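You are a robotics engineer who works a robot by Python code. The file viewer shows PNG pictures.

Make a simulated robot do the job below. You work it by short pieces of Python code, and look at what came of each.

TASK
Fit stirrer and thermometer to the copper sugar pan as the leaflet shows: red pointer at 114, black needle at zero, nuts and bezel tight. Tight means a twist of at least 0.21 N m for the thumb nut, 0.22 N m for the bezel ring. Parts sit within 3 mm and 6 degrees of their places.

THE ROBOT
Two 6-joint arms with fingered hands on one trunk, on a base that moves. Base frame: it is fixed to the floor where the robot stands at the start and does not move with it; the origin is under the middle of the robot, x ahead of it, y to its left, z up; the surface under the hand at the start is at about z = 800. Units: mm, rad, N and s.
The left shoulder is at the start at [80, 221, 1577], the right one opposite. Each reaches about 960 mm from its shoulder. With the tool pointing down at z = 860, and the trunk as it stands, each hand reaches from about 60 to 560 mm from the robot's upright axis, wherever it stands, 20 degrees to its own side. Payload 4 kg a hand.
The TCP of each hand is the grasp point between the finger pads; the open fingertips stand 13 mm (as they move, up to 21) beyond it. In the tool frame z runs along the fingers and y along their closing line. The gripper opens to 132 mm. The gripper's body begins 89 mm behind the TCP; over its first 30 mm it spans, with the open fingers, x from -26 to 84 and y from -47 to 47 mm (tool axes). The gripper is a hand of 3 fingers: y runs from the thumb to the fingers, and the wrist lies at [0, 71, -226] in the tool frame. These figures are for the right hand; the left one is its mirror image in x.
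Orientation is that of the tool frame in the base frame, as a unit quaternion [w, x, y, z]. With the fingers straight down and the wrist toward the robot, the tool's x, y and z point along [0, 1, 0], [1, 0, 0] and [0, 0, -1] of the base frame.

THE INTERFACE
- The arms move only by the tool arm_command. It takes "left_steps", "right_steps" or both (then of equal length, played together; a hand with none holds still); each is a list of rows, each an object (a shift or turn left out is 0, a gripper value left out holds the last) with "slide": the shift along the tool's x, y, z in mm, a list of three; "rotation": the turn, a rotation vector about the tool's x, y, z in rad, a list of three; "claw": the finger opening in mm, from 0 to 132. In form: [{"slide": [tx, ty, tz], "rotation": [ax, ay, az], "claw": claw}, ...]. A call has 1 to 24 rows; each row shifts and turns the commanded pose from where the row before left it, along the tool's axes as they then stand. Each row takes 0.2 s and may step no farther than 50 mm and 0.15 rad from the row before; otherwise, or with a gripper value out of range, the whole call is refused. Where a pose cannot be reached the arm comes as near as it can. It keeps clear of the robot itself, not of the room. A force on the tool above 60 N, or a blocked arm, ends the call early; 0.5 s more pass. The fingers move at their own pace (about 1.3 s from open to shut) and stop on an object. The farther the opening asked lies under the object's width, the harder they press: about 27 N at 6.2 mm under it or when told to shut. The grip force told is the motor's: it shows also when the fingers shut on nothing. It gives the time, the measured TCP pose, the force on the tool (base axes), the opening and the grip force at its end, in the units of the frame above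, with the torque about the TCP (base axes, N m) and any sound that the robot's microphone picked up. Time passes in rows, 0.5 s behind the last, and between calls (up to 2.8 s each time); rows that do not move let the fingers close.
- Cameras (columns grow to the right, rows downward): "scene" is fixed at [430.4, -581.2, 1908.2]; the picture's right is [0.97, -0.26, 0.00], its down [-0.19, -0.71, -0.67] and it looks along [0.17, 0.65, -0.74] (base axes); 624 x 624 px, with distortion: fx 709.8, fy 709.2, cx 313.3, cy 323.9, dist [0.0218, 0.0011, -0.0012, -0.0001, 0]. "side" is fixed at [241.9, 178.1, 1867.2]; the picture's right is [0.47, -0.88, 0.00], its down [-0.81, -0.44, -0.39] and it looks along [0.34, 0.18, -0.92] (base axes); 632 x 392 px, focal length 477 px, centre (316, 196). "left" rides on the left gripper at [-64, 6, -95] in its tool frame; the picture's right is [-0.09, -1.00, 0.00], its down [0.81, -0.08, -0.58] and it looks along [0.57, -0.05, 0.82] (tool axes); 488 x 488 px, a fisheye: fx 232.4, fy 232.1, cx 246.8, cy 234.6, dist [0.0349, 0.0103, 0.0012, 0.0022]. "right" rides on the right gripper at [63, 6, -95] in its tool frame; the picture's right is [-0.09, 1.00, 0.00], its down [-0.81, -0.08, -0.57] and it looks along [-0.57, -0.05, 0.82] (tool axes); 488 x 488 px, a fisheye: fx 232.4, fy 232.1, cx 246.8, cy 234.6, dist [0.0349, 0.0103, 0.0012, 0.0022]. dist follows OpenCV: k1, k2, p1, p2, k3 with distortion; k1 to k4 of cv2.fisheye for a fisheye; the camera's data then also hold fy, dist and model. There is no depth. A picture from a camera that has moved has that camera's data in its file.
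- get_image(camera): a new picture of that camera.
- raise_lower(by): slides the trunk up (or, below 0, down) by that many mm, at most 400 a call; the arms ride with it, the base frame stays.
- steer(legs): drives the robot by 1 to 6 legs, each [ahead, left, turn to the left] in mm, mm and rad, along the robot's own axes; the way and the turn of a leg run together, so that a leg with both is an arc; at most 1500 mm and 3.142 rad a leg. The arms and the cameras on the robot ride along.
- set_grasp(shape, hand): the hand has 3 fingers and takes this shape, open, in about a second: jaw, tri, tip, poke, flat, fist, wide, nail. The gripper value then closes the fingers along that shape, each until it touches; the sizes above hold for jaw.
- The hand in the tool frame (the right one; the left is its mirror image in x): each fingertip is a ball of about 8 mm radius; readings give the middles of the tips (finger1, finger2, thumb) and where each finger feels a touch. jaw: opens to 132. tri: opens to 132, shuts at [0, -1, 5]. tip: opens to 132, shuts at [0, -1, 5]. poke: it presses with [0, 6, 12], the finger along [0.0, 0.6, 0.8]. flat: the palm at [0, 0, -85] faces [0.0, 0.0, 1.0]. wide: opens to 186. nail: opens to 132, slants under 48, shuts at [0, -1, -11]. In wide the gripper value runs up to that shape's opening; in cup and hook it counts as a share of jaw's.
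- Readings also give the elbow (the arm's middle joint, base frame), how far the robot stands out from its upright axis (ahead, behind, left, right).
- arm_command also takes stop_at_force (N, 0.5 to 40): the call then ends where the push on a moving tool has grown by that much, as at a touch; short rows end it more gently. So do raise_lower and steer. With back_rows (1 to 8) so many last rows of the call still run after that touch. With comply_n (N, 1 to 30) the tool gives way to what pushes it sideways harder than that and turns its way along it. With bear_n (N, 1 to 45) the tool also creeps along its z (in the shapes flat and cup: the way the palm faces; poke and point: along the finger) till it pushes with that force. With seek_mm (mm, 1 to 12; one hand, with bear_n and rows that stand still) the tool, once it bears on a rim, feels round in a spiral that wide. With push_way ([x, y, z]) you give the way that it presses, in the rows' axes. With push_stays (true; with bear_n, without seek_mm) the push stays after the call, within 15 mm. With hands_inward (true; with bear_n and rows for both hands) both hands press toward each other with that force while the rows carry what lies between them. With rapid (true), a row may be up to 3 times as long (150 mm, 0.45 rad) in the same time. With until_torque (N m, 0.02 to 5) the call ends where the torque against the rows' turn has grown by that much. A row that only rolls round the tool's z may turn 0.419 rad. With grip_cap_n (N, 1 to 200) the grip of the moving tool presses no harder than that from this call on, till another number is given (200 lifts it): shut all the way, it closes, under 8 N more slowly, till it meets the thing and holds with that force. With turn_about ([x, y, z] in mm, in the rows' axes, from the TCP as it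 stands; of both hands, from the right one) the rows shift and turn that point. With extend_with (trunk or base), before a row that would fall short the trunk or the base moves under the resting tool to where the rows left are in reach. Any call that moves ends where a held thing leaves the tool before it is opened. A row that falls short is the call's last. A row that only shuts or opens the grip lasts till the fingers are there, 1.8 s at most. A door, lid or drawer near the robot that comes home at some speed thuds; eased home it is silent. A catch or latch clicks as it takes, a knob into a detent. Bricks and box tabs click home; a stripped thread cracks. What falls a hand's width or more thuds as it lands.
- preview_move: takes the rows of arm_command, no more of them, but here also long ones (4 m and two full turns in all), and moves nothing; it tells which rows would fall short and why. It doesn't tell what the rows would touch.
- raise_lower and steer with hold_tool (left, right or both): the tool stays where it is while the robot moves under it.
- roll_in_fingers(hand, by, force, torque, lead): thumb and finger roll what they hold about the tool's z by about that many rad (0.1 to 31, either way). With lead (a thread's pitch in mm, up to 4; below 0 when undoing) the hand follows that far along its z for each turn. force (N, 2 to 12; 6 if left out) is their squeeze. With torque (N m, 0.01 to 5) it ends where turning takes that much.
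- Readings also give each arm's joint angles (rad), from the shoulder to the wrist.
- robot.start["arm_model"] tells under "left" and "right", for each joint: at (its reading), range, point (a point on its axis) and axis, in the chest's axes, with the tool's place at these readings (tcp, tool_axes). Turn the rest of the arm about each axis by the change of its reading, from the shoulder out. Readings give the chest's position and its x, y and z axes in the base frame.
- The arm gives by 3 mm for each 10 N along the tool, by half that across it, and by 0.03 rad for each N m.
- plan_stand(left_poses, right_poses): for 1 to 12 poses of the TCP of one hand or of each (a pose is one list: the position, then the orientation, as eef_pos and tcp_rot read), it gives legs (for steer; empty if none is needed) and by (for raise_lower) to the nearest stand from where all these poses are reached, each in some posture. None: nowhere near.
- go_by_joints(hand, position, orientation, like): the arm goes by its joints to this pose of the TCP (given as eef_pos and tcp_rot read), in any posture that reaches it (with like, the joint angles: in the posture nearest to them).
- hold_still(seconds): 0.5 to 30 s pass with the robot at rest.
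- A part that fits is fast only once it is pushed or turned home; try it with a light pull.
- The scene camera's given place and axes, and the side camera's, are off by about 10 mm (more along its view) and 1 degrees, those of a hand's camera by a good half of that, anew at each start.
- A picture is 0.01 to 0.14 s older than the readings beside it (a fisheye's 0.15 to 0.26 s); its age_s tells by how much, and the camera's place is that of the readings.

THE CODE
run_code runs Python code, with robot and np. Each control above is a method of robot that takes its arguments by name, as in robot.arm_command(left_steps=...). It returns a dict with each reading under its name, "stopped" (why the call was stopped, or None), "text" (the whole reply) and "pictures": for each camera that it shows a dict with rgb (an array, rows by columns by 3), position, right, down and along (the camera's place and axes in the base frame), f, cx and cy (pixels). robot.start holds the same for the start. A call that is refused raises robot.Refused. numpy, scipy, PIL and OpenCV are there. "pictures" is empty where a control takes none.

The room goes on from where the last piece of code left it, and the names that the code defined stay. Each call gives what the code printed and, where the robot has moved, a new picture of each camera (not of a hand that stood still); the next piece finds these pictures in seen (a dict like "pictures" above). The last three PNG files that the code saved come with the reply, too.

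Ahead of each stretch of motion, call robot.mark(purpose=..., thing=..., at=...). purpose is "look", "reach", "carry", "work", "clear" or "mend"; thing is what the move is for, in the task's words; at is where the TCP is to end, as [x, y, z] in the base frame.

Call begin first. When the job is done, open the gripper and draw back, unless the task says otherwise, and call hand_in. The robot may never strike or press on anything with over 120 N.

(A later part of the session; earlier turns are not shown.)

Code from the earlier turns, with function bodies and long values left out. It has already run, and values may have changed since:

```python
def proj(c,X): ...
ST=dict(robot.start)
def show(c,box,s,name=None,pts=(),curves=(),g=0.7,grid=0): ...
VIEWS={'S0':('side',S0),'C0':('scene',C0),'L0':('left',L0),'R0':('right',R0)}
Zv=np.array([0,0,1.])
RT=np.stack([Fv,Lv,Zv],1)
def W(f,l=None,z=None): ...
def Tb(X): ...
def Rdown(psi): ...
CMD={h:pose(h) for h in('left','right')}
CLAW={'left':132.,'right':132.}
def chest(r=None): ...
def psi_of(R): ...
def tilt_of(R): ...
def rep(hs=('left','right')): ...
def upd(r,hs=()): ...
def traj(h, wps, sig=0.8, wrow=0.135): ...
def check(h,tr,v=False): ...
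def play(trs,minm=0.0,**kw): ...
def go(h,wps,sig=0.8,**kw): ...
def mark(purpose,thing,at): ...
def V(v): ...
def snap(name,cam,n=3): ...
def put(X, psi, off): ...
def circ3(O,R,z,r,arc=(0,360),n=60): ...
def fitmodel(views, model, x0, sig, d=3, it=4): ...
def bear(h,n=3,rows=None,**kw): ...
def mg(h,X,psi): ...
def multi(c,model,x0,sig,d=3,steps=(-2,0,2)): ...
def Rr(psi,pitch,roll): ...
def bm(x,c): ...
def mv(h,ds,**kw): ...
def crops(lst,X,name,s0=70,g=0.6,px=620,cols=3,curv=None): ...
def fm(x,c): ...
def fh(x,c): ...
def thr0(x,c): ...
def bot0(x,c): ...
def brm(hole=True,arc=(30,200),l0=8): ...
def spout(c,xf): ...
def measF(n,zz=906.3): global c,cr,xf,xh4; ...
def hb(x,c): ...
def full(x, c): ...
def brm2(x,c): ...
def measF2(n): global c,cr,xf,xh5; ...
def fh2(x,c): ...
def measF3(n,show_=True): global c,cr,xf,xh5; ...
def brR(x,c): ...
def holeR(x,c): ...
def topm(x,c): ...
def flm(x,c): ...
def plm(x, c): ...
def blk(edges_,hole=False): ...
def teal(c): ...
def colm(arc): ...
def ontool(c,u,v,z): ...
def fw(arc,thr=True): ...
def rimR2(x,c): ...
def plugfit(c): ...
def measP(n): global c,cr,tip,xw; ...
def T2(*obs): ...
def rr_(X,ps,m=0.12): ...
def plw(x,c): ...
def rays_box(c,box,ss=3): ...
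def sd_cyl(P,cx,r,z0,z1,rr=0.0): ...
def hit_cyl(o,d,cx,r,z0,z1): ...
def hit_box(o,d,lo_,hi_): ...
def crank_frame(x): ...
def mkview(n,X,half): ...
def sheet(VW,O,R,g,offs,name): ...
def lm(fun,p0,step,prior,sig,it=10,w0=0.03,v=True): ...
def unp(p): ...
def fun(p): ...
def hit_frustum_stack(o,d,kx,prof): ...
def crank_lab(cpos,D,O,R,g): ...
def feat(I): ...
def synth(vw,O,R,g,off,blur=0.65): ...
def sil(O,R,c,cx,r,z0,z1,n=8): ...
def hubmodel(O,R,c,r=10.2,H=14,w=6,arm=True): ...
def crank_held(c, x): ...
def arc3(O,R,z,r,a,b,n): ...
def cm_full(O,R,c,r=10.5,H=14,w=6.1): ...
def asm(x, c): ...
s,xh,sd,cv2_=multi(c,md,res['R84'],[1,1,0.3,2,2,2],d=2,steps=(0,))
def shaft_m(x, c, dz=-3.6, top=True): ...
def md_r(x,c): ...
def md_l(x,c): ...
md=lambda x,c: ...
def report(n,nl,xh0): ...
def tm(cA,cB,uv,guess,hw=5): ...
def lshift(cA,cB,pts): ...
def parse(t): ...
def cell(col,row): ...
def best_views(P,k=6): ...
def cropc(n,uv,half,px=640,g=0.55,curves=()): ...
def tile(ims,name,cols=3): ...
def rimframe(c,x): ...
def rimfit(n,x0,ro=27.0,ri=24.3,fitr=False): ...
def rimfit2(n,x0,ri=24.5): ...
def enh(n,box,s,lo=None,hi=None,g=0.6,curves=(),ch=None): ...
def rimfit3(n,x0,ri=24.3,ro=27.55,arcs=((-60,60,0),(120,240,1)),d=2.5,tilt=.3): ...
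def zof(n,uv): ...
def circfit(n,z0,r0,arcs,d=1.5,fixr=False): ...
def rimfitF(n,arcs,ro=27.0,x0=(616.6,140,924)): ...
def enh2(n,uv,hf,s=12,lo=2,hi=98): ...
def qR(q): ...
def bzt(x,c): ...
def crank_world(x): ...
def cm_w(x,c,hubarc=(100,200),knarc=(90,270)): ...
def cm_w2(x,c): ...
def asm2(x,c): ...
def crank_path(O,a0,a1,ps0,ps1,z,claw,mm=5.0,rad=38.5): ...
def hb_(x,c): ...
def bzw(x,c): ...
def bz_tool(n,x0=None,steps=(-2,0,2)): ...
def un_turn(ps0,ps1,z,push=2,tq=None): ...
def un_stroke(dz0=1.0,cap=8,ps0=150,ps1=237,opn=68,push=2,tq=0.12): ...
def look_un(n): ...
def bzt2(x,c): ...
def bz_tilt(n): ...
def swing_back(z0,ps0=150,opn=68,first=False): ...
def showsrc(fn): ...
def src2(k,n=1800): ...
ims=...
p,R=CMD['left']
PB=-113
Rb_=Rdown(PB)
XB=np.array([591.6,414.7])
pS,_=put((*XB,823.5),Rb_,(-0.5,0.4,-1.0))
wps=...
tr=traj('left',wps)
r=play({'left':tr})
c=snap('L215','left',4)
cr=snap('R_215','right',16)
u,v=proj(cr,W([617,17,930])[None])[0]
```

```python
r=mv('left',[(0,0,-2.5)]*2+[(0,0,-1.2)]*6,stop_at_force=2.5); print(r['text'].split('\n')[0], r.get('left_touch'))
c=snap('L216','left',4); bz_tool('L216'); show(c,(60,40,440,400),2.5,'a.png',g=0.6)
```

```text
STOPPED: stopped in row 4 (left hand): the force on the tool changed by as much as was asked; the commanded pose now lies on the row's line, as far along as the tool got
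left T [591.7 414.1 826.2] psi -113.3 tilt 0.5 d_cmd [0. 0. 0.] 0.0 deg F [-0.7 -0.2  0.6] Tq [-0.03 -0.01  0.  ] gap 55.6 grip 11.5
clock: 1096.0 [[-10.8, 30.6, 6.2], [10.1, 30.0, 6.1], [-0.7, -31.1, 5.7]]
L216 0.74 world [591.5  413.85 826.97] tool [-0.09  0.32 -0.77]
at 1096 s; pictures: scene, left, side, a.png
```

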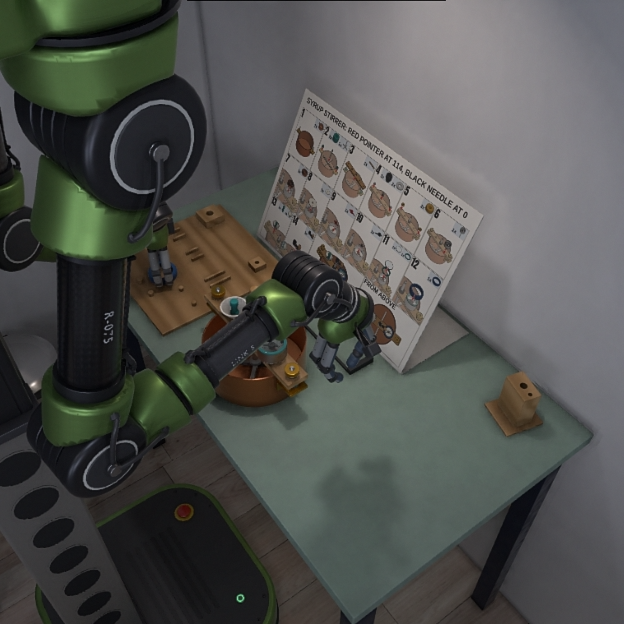

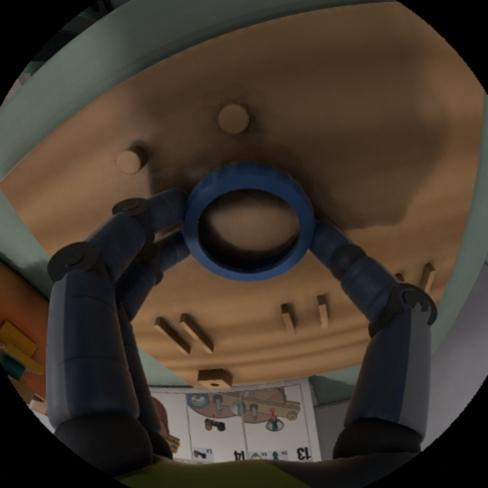

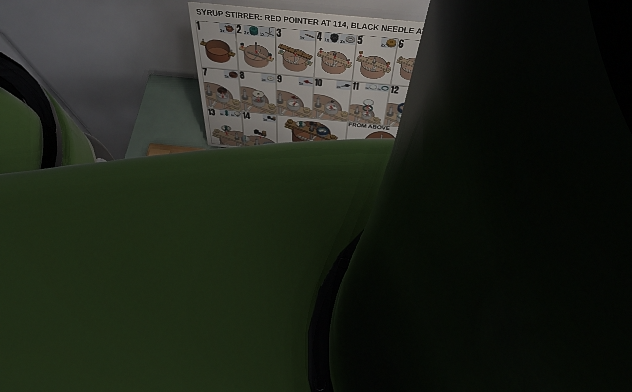

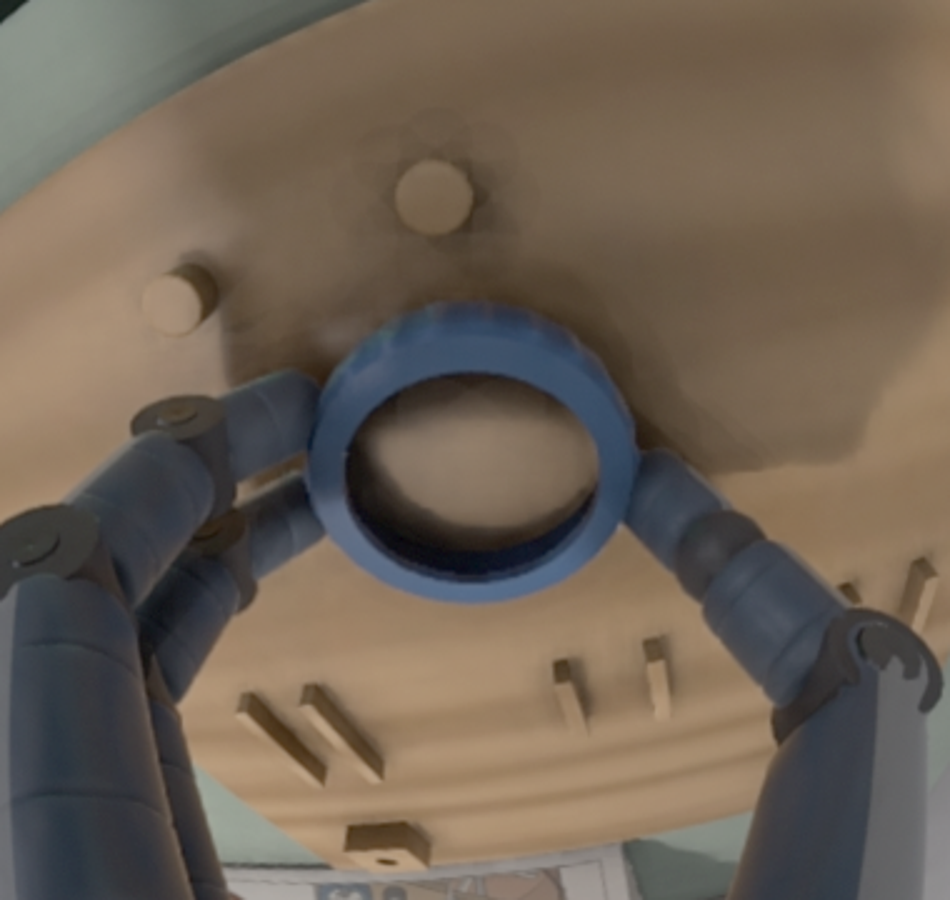

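```python
r=bear('left',2,rows=[{}]*2)
BEZ_AT=CMD['left']; print(Tb(BEZ_AT[0]))
r=upd(robot.arm_command(left_steps=[{'claw':72}])); CLAW['left']=72; rep(('left',))
p,R=CMD['left']
mark('mend','glass',W(619,16.5,933))
r=go('left',[(p+Zv*22,R,9,72),(W(594,400,880),Rdown(244),20,72)])
c=snap('L217','left',4)
x,sd,cv=fitmodel([c],bm,[591.6,414.7,823.5,24.2],[3,3,2,.1],d=5,it=5); print(x.round(2)); XB2=x.copy()
show(c,(60,40,440,400),2.5,'a.png',g=0.6,curves=cv[0])
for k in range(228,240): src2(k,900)
```

```text
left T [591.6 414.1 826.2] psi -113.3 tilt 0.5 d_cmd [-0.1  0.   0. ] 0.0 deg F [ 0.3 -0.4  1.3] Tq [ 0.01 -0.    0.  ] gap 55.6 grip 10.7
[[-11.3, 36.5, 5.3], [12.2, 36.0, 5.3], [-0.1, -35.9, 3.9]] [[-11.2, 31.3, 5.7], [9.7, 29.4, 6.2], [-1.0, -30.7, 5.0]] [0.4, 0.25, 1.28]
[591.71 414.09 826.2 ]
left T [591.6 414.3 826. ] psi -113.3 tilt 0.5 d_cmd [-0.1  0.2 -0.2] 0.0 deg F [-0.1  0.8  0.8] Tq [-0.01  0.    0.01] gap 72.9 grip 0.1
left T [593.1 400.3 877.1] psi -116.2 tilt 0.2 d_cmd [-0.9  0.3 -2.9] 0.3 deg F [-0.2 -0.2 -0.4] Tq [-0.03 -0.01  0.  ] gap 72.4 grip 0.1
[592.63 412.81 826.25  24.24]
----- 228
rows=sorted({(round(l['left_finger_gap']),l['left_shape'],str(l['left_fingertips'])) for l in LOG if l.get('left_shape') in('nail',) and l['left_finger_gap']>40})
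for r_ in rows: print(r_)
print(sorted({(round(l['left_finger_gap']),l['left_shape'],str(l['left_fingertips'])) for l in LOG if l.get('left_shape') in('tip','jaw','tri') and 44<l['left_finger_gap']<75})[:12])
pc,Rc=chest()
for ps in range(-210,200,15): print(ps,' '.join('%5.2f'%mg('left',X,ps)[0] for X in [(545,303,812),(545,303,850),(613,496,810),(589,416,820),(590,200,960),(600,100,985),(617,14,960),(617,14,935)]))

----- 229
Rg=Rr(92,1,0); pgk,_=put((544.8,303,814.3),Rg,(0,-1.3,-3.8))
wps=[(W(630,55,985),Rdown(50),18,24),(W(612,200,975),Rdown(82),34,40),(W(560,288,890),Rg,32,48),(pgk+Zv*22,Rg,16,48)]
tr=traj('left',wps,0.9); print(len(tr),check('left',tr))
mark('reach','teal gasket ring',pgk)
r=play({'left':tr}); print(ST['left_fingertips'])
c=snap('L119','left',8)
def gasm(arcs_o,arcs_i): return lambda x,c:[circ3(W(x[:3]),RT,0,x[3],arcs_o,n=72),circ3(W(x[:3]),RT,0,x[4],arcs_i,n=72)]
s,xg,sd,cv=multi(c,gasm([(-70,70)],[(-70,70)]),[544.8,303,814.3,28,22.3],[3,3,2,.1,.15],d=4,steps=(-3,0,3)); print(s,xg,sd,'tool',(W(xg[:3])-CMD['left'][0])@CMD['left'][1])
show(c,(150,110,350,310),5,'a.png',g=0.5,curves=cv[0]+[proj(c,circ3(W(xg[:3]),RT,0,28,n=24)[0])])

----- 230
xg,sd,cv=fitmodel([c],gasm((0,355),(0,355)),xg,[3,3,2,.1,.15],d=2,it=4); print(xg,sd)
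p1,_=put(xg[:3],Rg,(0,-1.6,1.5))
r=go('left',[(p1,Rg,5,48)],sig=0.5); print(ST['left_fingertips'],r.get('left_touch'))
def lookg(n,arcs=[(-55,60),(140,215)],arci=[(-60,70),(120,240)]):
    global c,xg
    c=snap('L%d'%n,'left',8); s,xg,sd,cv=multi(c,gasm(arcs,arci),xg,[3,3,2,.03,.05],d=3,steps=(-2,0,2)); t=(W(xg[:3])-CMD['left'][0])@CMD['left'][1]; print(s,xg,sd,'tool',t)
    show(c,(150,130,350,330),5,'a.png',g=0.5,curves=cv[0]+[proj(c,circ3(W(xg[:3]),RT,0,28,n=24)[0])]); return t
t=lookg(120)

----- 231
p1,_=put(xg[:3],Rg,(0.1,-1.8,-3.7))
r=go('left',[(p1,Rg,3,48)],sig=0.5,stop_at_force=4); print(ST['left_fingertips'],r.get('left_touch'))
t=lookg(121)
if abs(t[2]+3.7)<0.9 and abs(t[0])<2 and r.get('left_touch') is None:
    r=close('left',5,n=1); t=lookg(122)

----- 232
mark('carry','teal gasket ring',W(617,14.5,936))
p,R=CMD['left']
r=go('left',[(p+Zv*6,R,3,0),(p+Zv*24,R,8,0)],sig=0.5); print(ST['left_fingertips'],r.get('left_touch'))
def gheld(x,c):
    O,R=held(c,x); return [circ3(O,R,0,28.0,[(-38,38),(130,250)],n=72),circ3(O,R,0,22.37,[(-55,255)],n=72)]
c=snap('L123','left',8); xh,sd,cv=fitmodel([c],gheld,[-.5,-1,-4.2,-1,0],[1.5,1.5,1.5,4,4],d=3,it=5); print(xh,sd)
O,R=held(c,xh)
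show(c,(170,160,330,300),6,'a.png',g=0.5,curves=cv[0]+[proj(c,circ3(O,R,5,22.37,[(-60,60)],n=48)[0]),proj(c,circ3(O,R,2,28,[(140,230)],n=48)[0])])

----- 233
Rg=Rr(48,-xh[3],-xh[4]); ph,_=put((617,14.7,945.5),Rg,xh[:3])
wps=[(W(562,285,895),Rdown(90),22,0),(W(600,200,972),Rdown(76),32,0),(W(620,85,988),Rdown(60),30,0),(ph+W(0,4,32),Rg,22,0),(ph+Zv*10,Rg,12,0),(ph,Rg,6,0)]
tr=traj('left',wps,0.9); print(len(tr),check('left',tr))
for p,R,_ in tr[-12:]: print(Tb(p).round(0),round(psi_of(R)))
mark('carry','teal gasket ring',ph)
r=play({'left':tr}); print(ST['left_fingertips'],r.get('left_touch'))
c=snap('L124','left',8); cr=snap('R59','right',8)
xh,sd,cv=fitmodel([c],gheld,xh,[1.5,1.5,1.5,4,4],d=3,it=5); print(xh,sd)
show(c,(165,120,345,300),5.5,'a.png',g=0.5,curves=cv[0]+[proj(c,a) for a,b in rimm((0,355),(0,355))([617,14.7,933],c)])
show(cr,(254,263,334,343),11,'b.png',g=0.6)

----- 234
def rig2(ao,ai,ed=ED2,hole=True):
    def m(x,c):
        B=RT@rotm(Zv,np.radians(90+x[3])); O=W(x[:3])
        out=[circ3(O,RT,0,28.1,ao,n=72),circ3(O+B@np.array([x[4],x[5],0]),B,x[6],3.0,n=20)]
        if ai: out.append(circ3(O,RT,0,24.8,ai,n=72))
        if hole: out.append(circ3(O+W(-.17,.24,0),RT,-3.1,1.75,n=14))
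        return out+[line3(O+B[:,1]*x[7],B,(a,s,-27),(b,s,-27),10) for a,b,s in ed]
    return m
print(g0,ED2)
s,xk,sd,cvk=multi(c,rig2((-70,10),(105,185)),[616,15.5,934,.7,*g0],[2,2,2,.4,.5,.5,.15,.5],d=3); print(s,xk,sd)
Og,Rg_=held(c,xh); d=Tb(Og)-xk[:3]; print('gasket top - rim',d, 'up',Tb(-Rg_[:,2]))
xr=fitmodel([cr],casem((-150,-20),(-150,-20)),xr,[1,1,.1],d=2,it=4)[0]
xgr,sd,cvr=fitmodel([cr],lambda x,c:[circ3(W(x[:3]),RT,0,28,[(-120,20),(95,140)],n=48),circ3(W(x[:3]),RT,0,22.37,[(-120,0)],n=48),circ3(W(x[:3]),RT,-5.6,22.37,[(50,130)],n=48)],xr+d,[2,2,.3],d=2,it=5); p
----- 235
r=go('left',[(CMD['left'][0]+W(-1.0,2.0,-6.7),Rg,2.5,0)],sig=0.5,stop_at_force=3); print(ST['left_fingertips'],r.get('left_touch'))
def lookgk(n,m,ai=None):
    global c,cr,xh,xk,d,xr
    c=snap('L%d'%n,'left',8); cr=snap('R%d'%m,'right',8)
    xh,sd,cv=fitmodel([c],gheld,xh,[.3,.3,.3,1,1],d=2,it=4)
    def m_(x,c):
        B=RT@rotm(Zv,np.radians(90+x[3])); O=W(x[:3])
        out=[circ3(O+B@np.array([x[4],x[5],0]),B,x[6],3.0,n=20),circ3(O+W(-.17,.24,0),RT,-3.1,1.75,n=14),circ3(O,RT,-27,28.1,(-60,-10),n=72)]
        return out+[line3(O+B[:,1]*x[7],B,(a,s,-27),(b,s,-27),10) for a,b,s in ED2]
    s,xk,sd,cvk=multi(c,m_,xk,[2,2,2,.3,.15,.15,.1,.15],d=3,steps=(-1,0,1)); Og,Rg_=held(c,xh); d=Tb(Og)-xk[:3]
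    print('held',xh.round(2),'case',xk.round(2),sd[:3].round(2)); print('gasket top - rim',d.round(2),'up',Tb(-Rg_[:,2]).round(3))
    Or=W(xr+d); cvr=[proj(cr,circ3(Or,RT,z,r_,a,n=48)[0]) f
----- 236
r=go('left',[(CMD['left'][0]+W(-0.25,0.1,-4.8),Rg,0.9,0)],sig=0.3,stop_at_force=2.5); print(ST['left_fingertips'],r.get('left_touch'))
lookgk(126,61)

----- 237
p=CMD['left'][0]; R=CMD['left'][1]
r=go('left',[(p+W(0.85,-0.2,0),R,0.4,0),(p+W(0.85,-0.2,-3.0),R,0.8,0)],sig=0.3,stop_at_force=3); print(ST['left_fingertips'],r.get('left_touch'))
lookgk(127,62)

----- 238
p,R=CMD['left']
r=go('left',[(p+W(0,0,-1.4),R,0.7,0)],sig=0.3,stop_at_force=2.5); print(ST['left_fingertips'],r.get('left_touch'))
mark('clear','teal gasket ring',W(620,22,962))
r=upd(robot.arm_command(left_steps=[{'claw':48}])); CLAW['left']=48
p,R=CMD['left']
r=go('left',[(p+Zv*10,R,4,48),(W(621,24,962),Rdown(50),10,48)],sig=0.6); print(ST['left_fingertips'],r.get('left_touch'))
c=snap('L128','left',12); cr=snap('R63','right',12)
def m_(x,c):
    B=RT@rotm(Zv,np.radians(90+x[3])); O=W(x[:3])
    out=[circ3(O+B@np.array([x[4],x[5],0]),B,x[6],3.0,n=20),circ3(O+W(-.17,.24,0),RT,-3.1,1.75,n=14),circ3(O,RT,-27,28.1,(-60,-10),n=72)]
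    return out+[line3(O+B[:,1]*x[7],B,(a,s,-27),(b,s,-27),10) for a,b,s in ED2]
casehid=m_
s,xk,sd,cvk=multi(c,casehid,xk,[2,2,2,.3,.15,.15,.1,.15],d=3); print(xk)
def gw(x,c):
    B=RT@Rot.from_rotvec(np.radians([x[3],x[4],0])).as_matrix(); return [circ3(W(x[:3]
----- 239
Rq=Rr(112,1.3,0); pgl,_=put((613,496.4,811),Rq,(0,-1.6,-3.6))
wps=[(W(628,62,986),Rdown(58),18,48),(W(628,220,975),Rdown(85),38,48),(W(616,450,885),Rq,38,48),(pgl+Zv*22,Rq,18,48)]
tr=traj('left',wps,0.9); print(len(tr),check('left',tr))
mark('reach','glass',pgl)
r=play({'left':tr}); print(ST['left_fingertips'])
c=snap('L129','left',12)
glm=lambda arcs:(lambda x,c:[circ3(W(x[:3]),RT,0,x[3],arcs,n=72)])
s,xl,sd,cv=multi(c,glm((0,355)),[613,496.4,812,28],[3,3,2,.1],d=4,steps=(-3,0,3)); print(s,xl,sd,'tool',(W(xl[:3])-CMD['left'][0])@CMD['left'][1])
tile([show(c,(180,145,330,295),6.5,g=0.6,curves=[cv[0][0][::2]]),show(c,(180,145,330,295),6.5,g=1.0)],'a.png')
at 1100 s; pictures: scene, left, side, a.png
```

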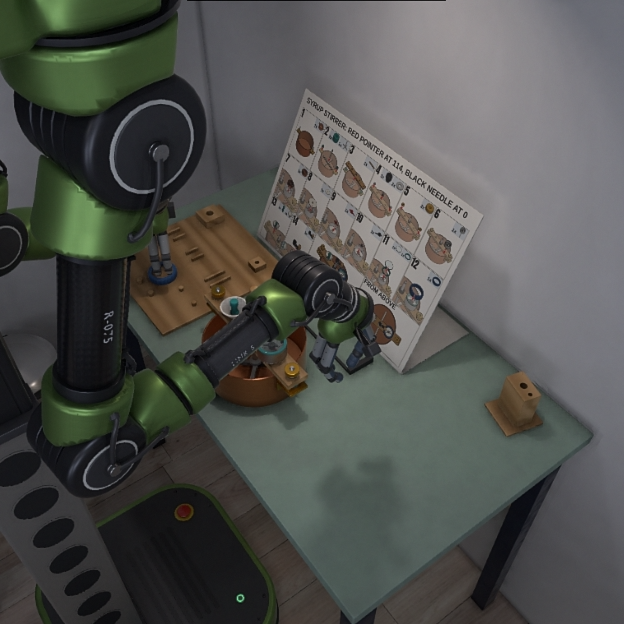

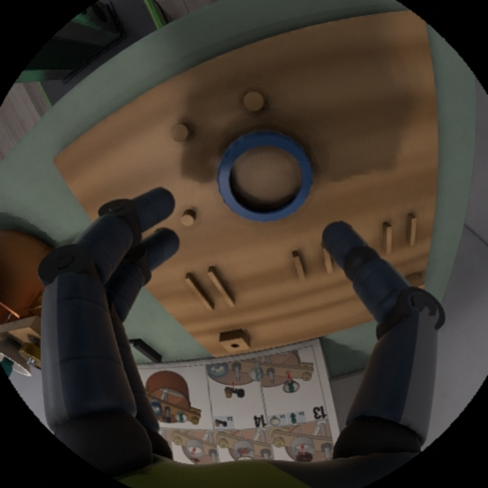

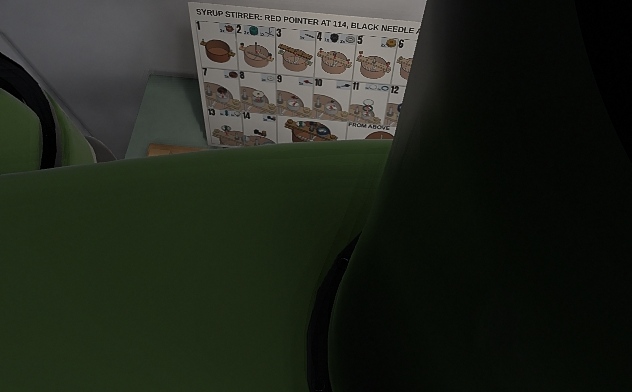

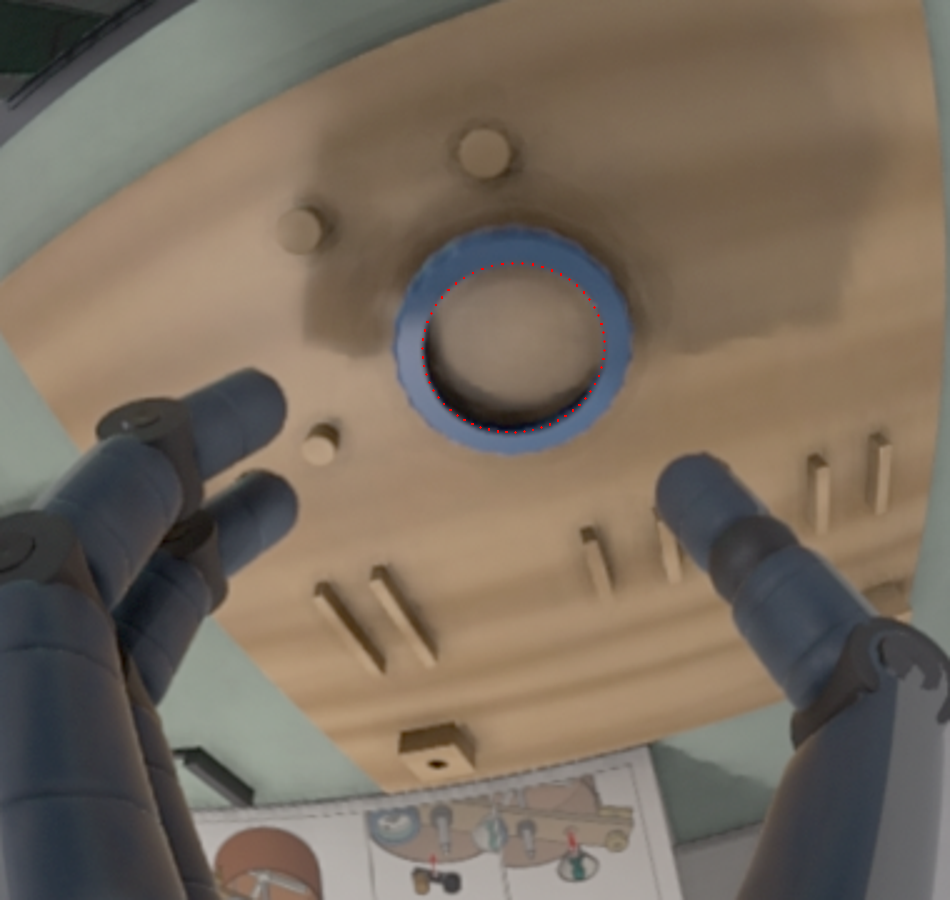

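```python
for n in ['L131','L132','L133','L134','L138','L139']:
    if n in VIEWS: print(n,V(n).get('tips'))
ims=[show(V(n),(150,150,350,310),4.7,g=0.55) for n in ['L132','L133','L138','L139']]
tile(ims,'a.png',2)
ims=[show(V(n),(254,263,334,343),8,g=0.6) for n in ['R65','R66','R67']]
tile(ims,'b.png',3)
pc,Rc=chest()
print([(ps,round(float(mg('left',(619,16,935),ps)[0]),2)) for ps in range(0,260,10)])
print([(ps,round(float(mg('left',(619,16,990),ps)[0]),2)) for ps in range(0,260,10)])
print([(ps,round(float(mg('right',(617,15,945),ps)[0]),2)) for ps in range(-180,260,10)])
```

```text
L131 [[-11.7  31.4 -10.9]
 [ 11.6  31.3 -10.2]
 [  0.3 -31.7 -11.9]]
L132 [[-11.7  31.4 -10.9]
 [ 11.8  32.3 -10.9]
 [  0.3 -31.7 -11.9]]
L133 [[-11.8  30.  -10.3]
 [ 12.5  28.7 -10.7]
 [  0.1 -28.  -12.4]]
L134 [[-12.2  29.6 -11.1]
 [ 11.5  27.5  -9.6]
 [ -0.1 -28.7 -12.2]]
L138 [[-12.2  29.6 -11.1]
 [ 11.8  27.5 -11. ]
 [ -0.1 -28.7 -12.2]]
L139 [[-12.4  31.1 -11.2]
 [ 12.   32.5 -11.1]
 [  0.  -32.9 -12. ]]
[(0, -0.07), (10, 0.0), (20, 0.08), (30, 0.16), (40, 0.26), (50, 0.36), (60, 0.47), (70, 0.59), (80, 0.7), (90, 0.82), (100, 0.81), (110, 0.6), (120, 0.35), (130, 0.08), (140, -0.06), (150, 0.22), (160, 0.48), (170, 0.71), (180, 0.85), (190, 0.76), (200, 0.64), (210, 0.53), (220, 0.42), (230, 0.31), (240, 0.21), (250, 0.12)]
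[(0, -0.21), (10, -0.14), (20, -0.06), (30, 0.04), (40, 0.13), (50, 0.24), (60, 0.35), (70, 0.46), (80, 0.58), (90, 0.69), (100, 0.67), (110, 0.52), (120, 0.3), (130, 0.05), (140, -0.07), (150, 0.18), (160, 0.41), (170, 0.62), (180, 0.68), (190, 0.63), (200, 0.52), (210, 0.4), (220, 0.29), (230, 0.19), (240, 0.08), (250, -0.01)]
[(-180, 0.74), (-170, 0.58), (-160, 0.33), (-150, 0.05), (-140, -0.04), (-130, 0.25), (-120, 0.5), (-110, 0.73), (-100, 0.75), (-90, 0.72), (-80, 0.6), (-70, 0.48), (-60, 0.37), (-50, 0.26), (-40, 0.16), (-30, 0.07), (-20, -0.01), (-10, -0.09), (0, -0.15), (10, -0.2), (20, -0.23), (30, -0.25), (40, -0.25), (50, -0.24), (60, -0.21), (70, -0.16), (80, -0.11), (90, -0.04), (100, 0.04), (110, 0.13), (120, 0.23), (130, 0.34), (140, 0.45), (150, 0.56), (160, 0.68), (170, 0.76), (180, 0.74), (190, 0.58), (200, 0.33), (210, 0.05), (220, -0.04), (230, 0.25), (240, 0.5), (250, 0.73)]
at 1100 s; pictures: a.png, b.png
```

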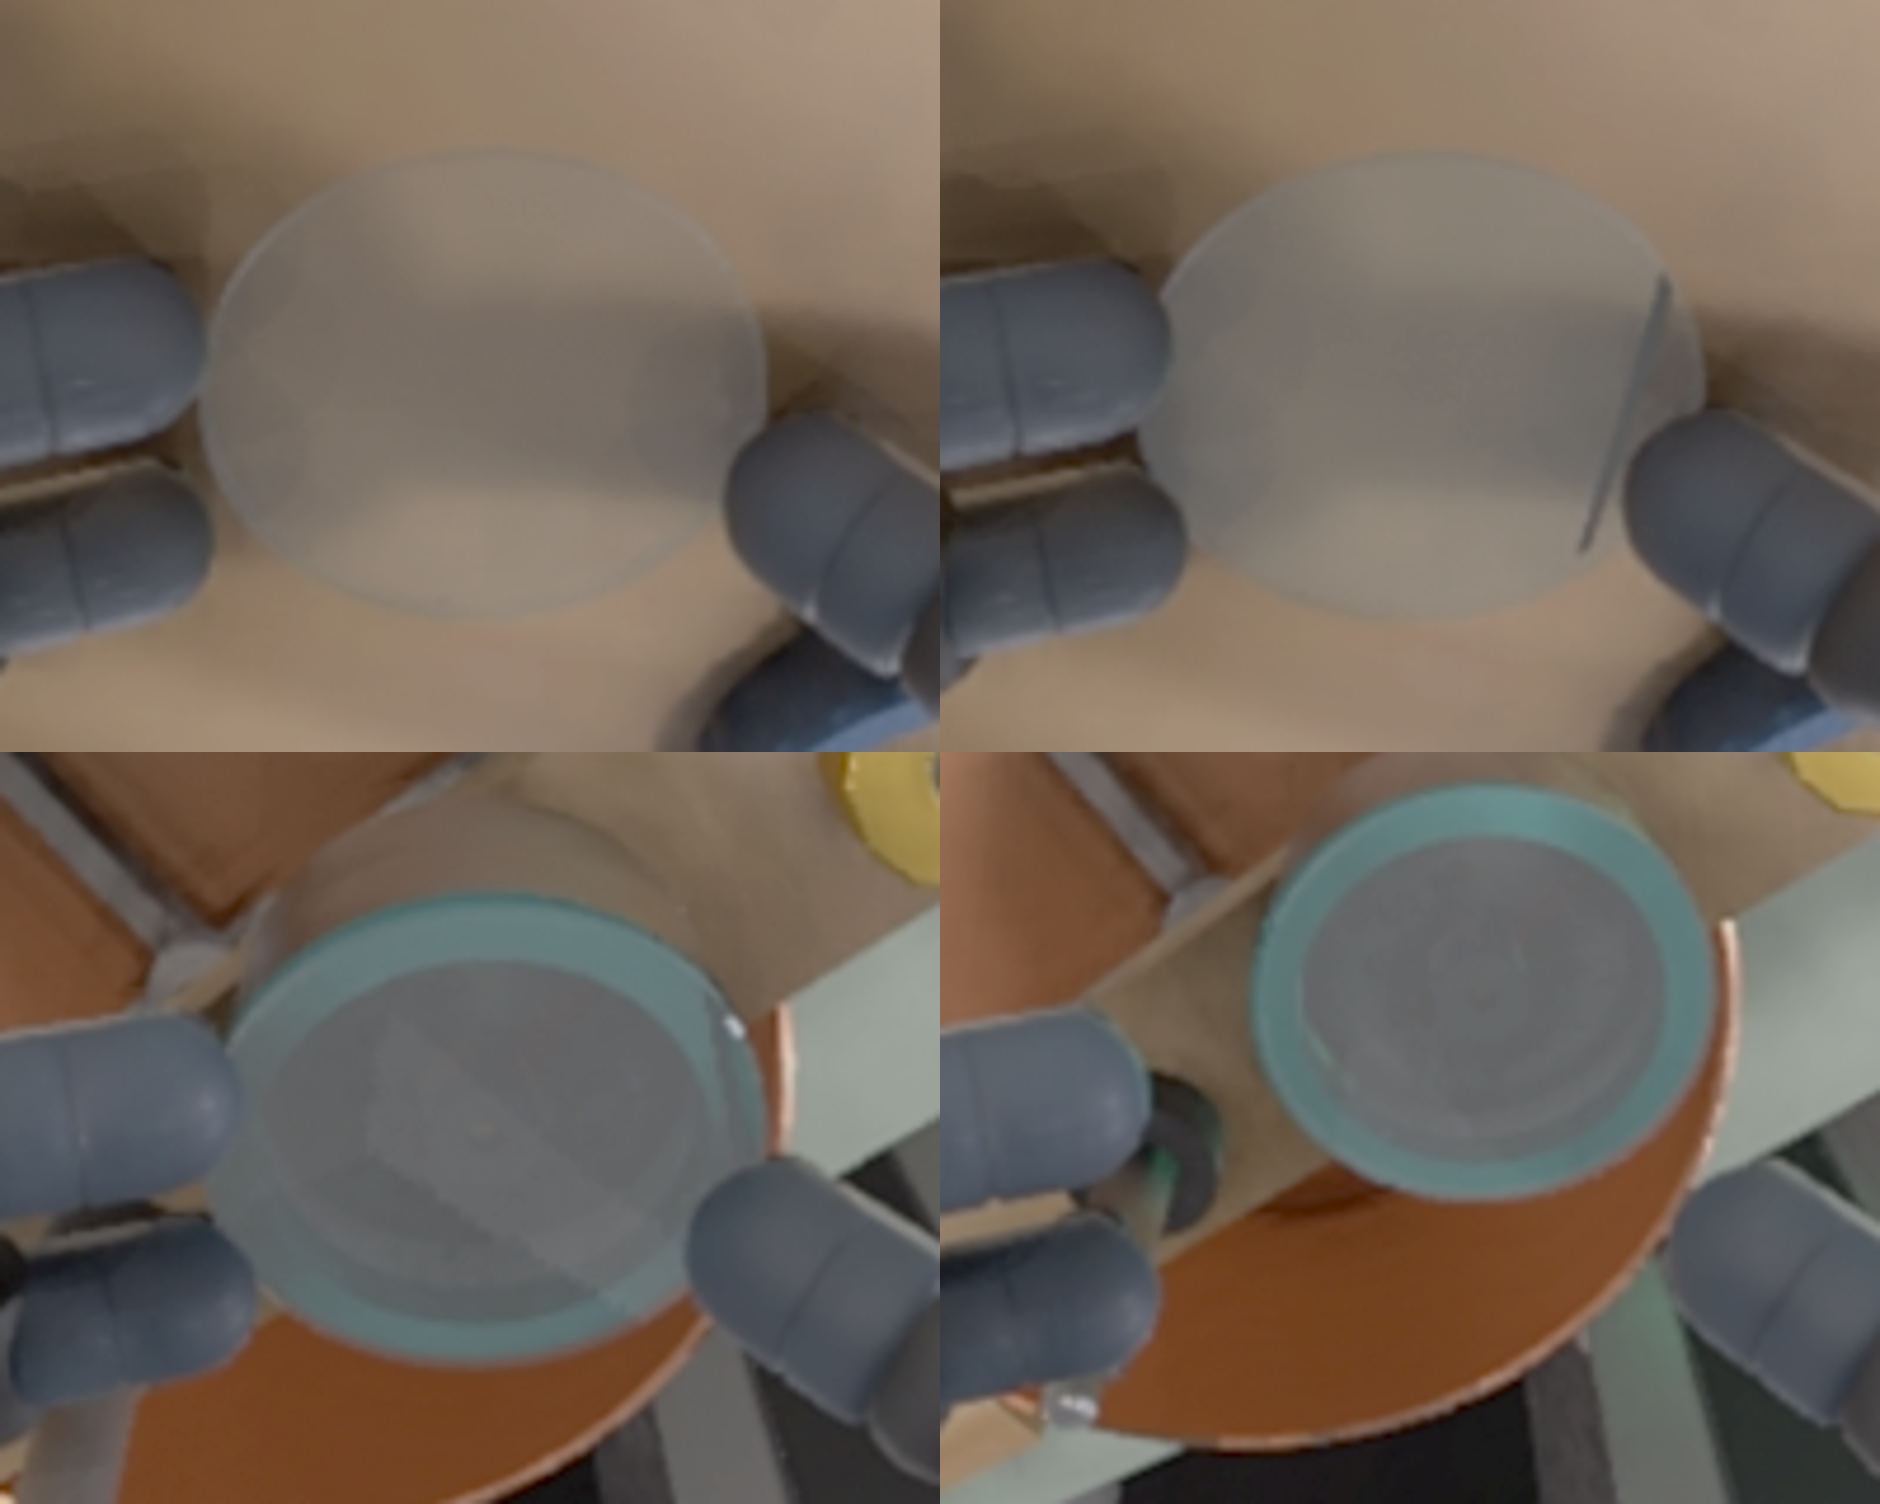

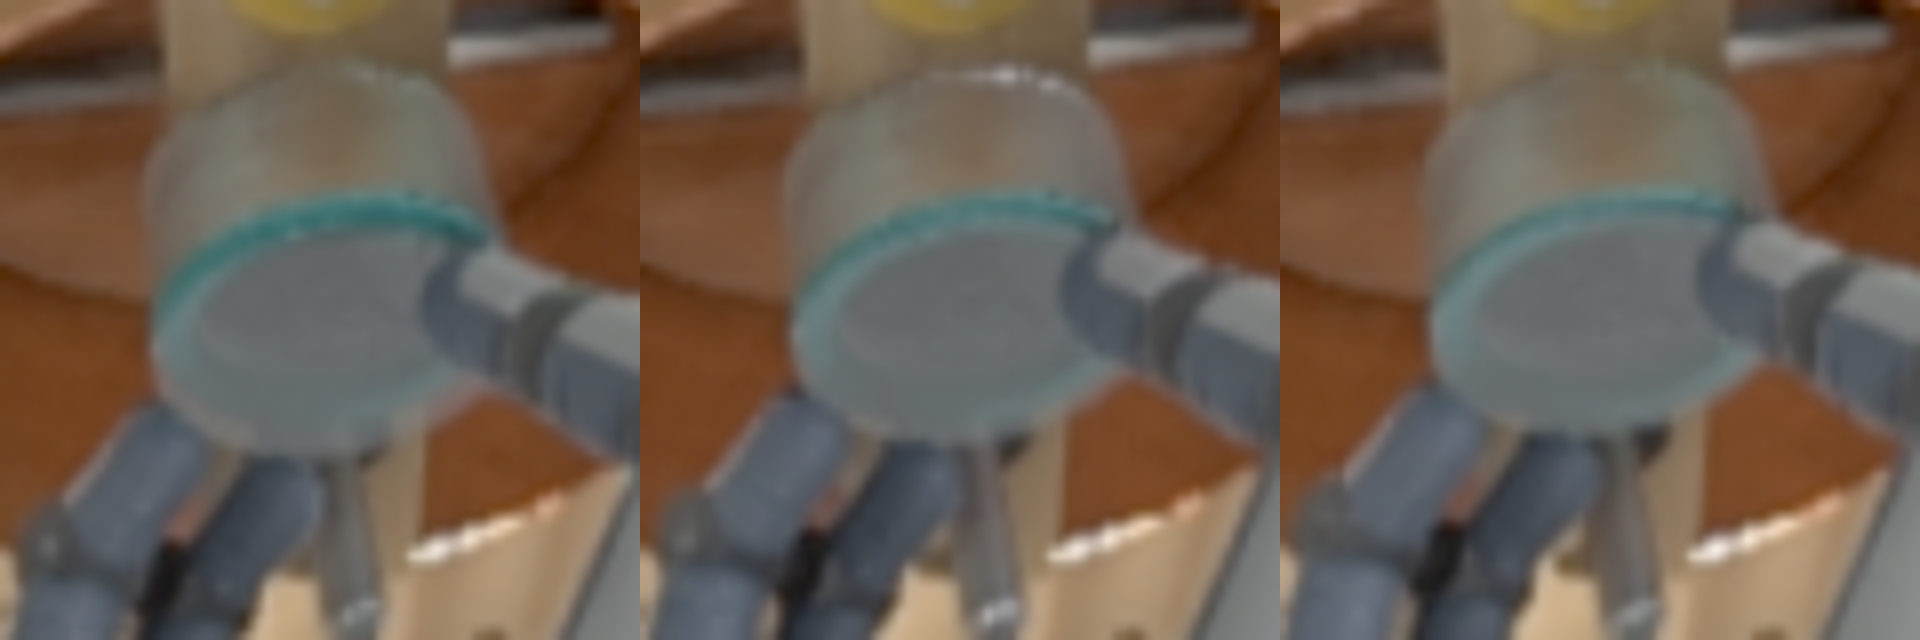

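```python
def gtool(n,x0=None,show_=True):
    c=V(n); p,R=c['tool']; a0=psi_of(R)-90
    m=lambda x,c:[circ3(W(x[:3]),RT,0,22.37,[(a0-85,a0+72),(a0+140,a0+242)],n=72),circ3(W(x[:3]),RT,-2,28,[(a0-42,a0+42)],n=72),circ3(W(x[:3]),RT,0,28,[(a0+152,a0+217)],n=72)]
    s,x,sd,cv=multi(c,m,x0,[2,2,2],d=2,steps=(-1.5,0,1.5)); t=(W(x)-p)@R
    print(n,'gasket top',x.round(2),sd.round(2),'tool',t.round(2)); return x,t,cv
for n in ('L137','L138','L139'): gtool(n,[617.5,16,935])
r=upd(robot.set_grasp(shape='nail',hand='left')); CLAW['left']=132; rep(('left',))
Rg2=Rr(190,1.4,0.3); print(tilt_of(Rg2), xh if 'xh' in globals() else None)
pG,_=put((620.2,16.8,935.2),Rg2,(-0.3,-1.8,-1.4))
wps=[(W(597,300,958),Rdown(232),32,90),(W(600,180,1000),Rdown(216),34,60),(W(610,60,1000),Rdown(198),30,48),(pG+W(0,2,45),Rg2,16,48),(pG+Zv*20,Rg2,10,48)]
tr=traj('left',wps); print(len(tr),check('left',tr))
r=play({'left':tr}); print(ST['left_fingertips'],r.get('left_touch'))
c=snap('L218','left',12); cr=snap('R_218','right',12)
xg,t,cv=gtool('L218',[620,16.5,935])
u,v=proj(cr,W([617,17,938])[None])[0]
tile([show(c,(160,130,340,300),5.3,g=0.55,curves=[a_[::2] for a_ in cv[0]]),show(cr,(u-45,v-45,u+45,v+45),10,g=0.6)],'a.png',2)
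```

```text
L137 gasket top [618.31  14.59 934.69] [0.1  0.07 0.15] tool [-1.39 -1.86 -2.23]
L138 gasket top [618.61  14.42 935.43] [0.1  0.07 0.17] tool [-0.9  -1.74 -3.07]
L139 gasket top [617.26  15.01 937.77] [0.13 0.08 0.28] tool [-2.91 -9.29 26.23]
left T [593.3 400.4 876.9] psi -116.2 tilt 0.1 d_cmd [-0.7  0.4 -3.1] 0.3 deg F [-0.2 -0.1  0.5] Tq [ 0.   -0.02 -0.02] gap 131.6 grip 0.1
1.4317821063280403 [-0.07  3.67 -1.05 27.13  0.27  0.57]
20 0.4733069955771003
left T [618.1  15.4 950.9] psi -170.2 tilt 1.2 d_cmd [-0.4 -0.8 -2.9] 0.4 deg F [-0.   0.4 -0.5] Tq [-0.03  0.01 -0.01] gap 48.3 grip 0.0
[[-11.8, 31.9, -10.7], [11.1, 32.4, -10.5], [-0.6, -33.1, -11.9]] None
L218 gasket top [619.7   16.53 937.07] [0.09 0.1  0.2 ] tool [-0.22 -0.82 16.71]
at 1105 s; pictures: scene, left, side, a.png
```

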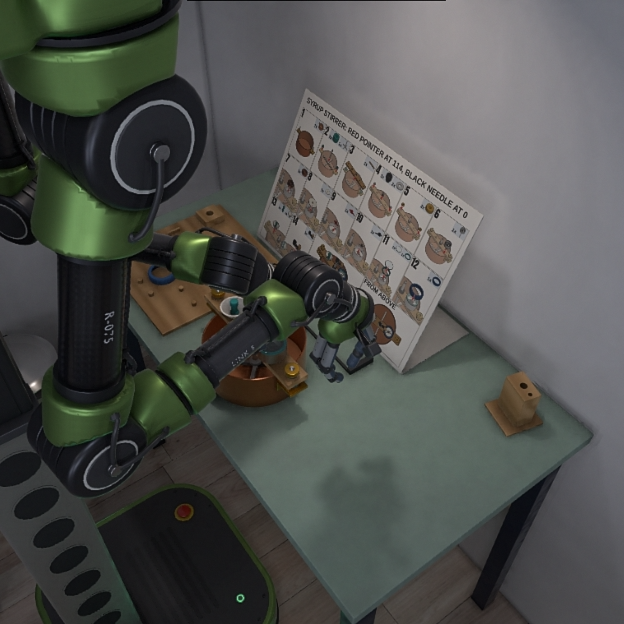

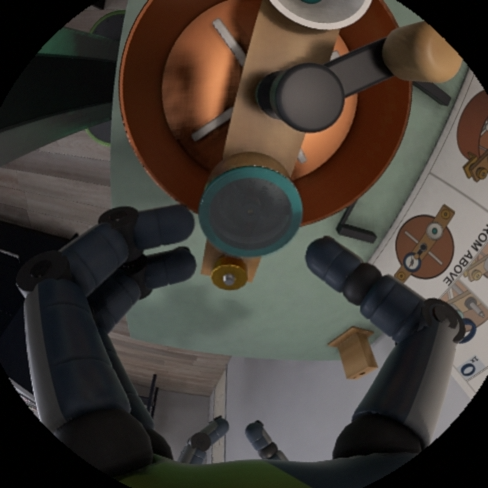

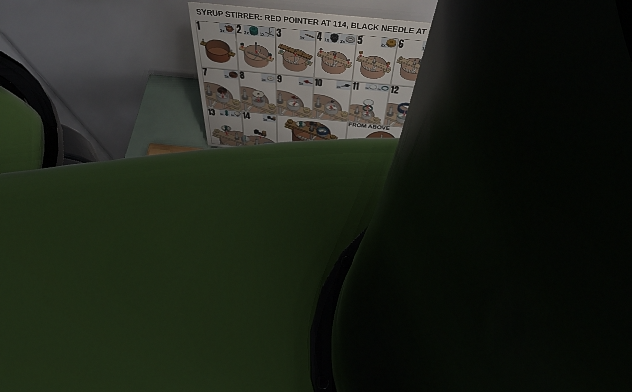

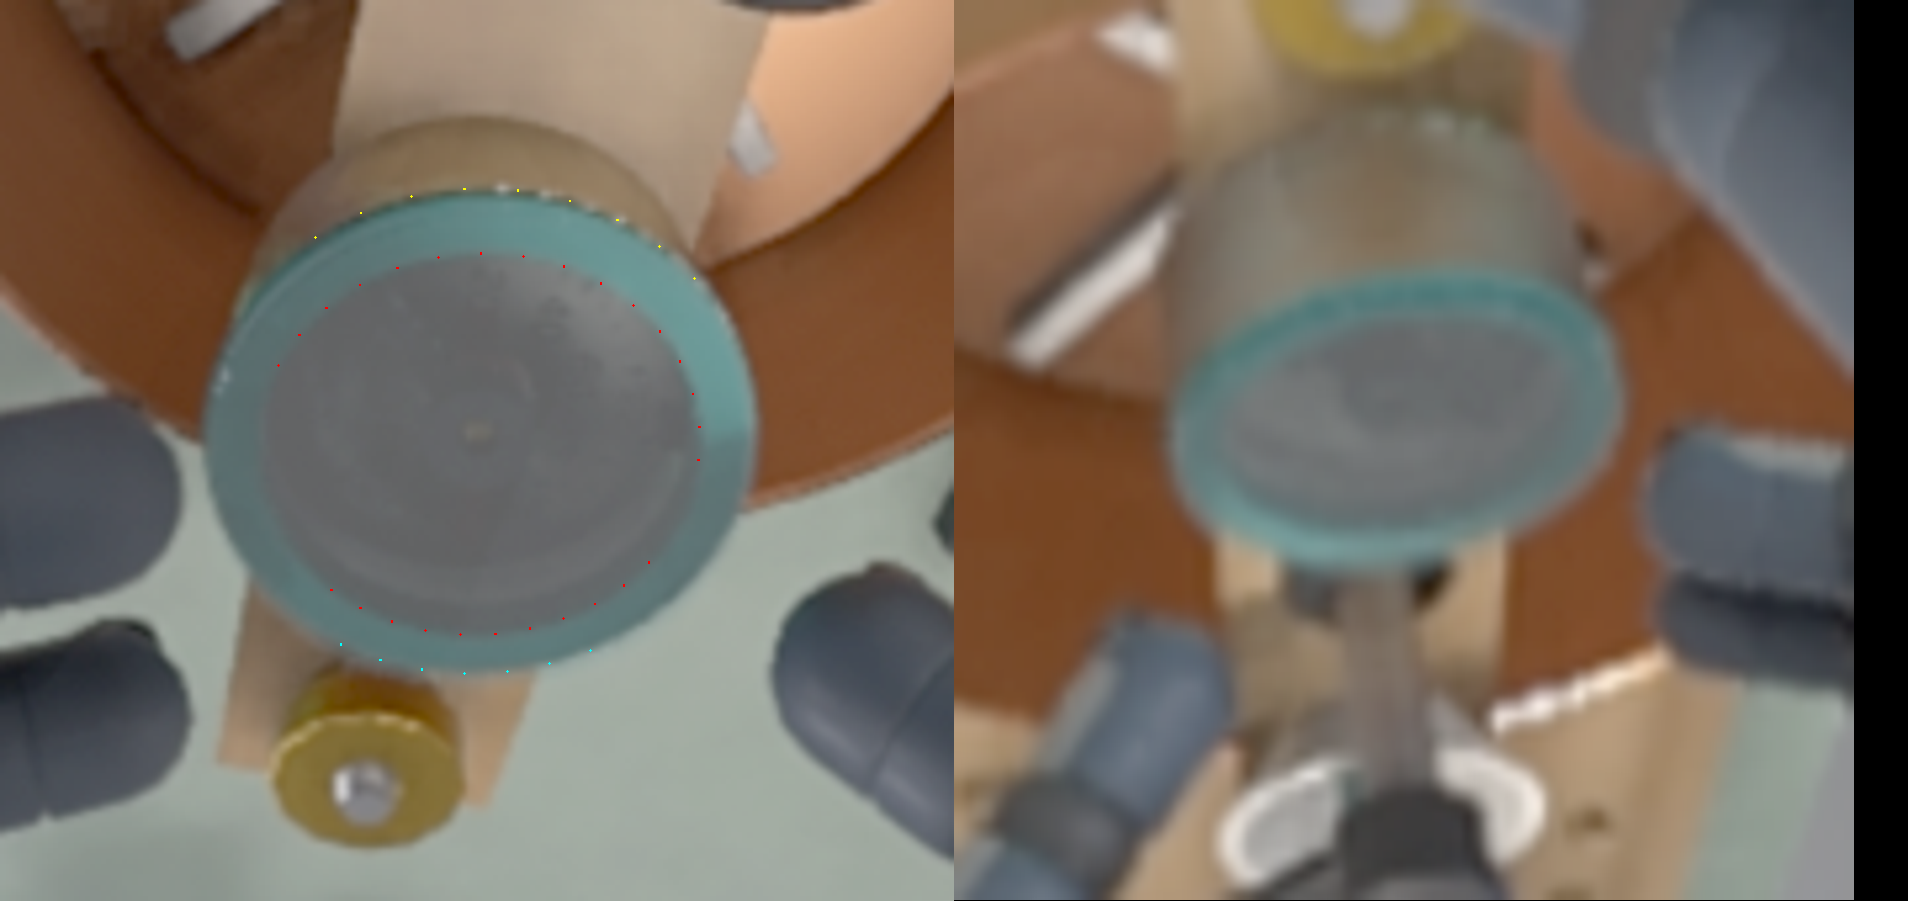

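```python
def gl_look(n):
    global c,cr,xg,t
    c=snap('L%d'%n,'left',12); cr=snap('R_%d'%n,'right',12)
    xg,t,cv=gtool('L%d'%n,xg)
    u,v=proj(cr,W([617,17,938])[None])[0]
    tile([show(c,(165,150,335,305),5.6,g=0.55,curves=[a_[::2] for a_ in cv[0]]),show(cr,(u-42,v-38,u+48,v+42),10.5,g=0.6)],'a.png',2); return t
p,R=CMD['left']
p1=p+R@(t-np.array([-0.7,-1.75,1.8]))
r=go('left',[(p1,R,4,48)],sig=0.5); print(ST['left_fingertips'],r.get('left_touch'))
t=gl_look(219)
```

```text
left T [616.3  14.4 935. ] psi -169.9 tilt 1.4 d_cmd [-1.8 -1.2 -3.8] 0.2 deg F [-0.4 -0.  -0.4] Tq [0.01 0.01 0.03] gap 48.3 grip 0.1
[[-11.8, 31.9, -10.7], [11.1, 32.4, -10.5], [-0.6, -33.1, -11.9]] None
L219 gasket top [619.5   16.08 938.07] [0.1  0.09 0.16] tool [-0.29 -1.5   0.8 ]
at 1106 s; pictures: scene, left, side, a.png
```

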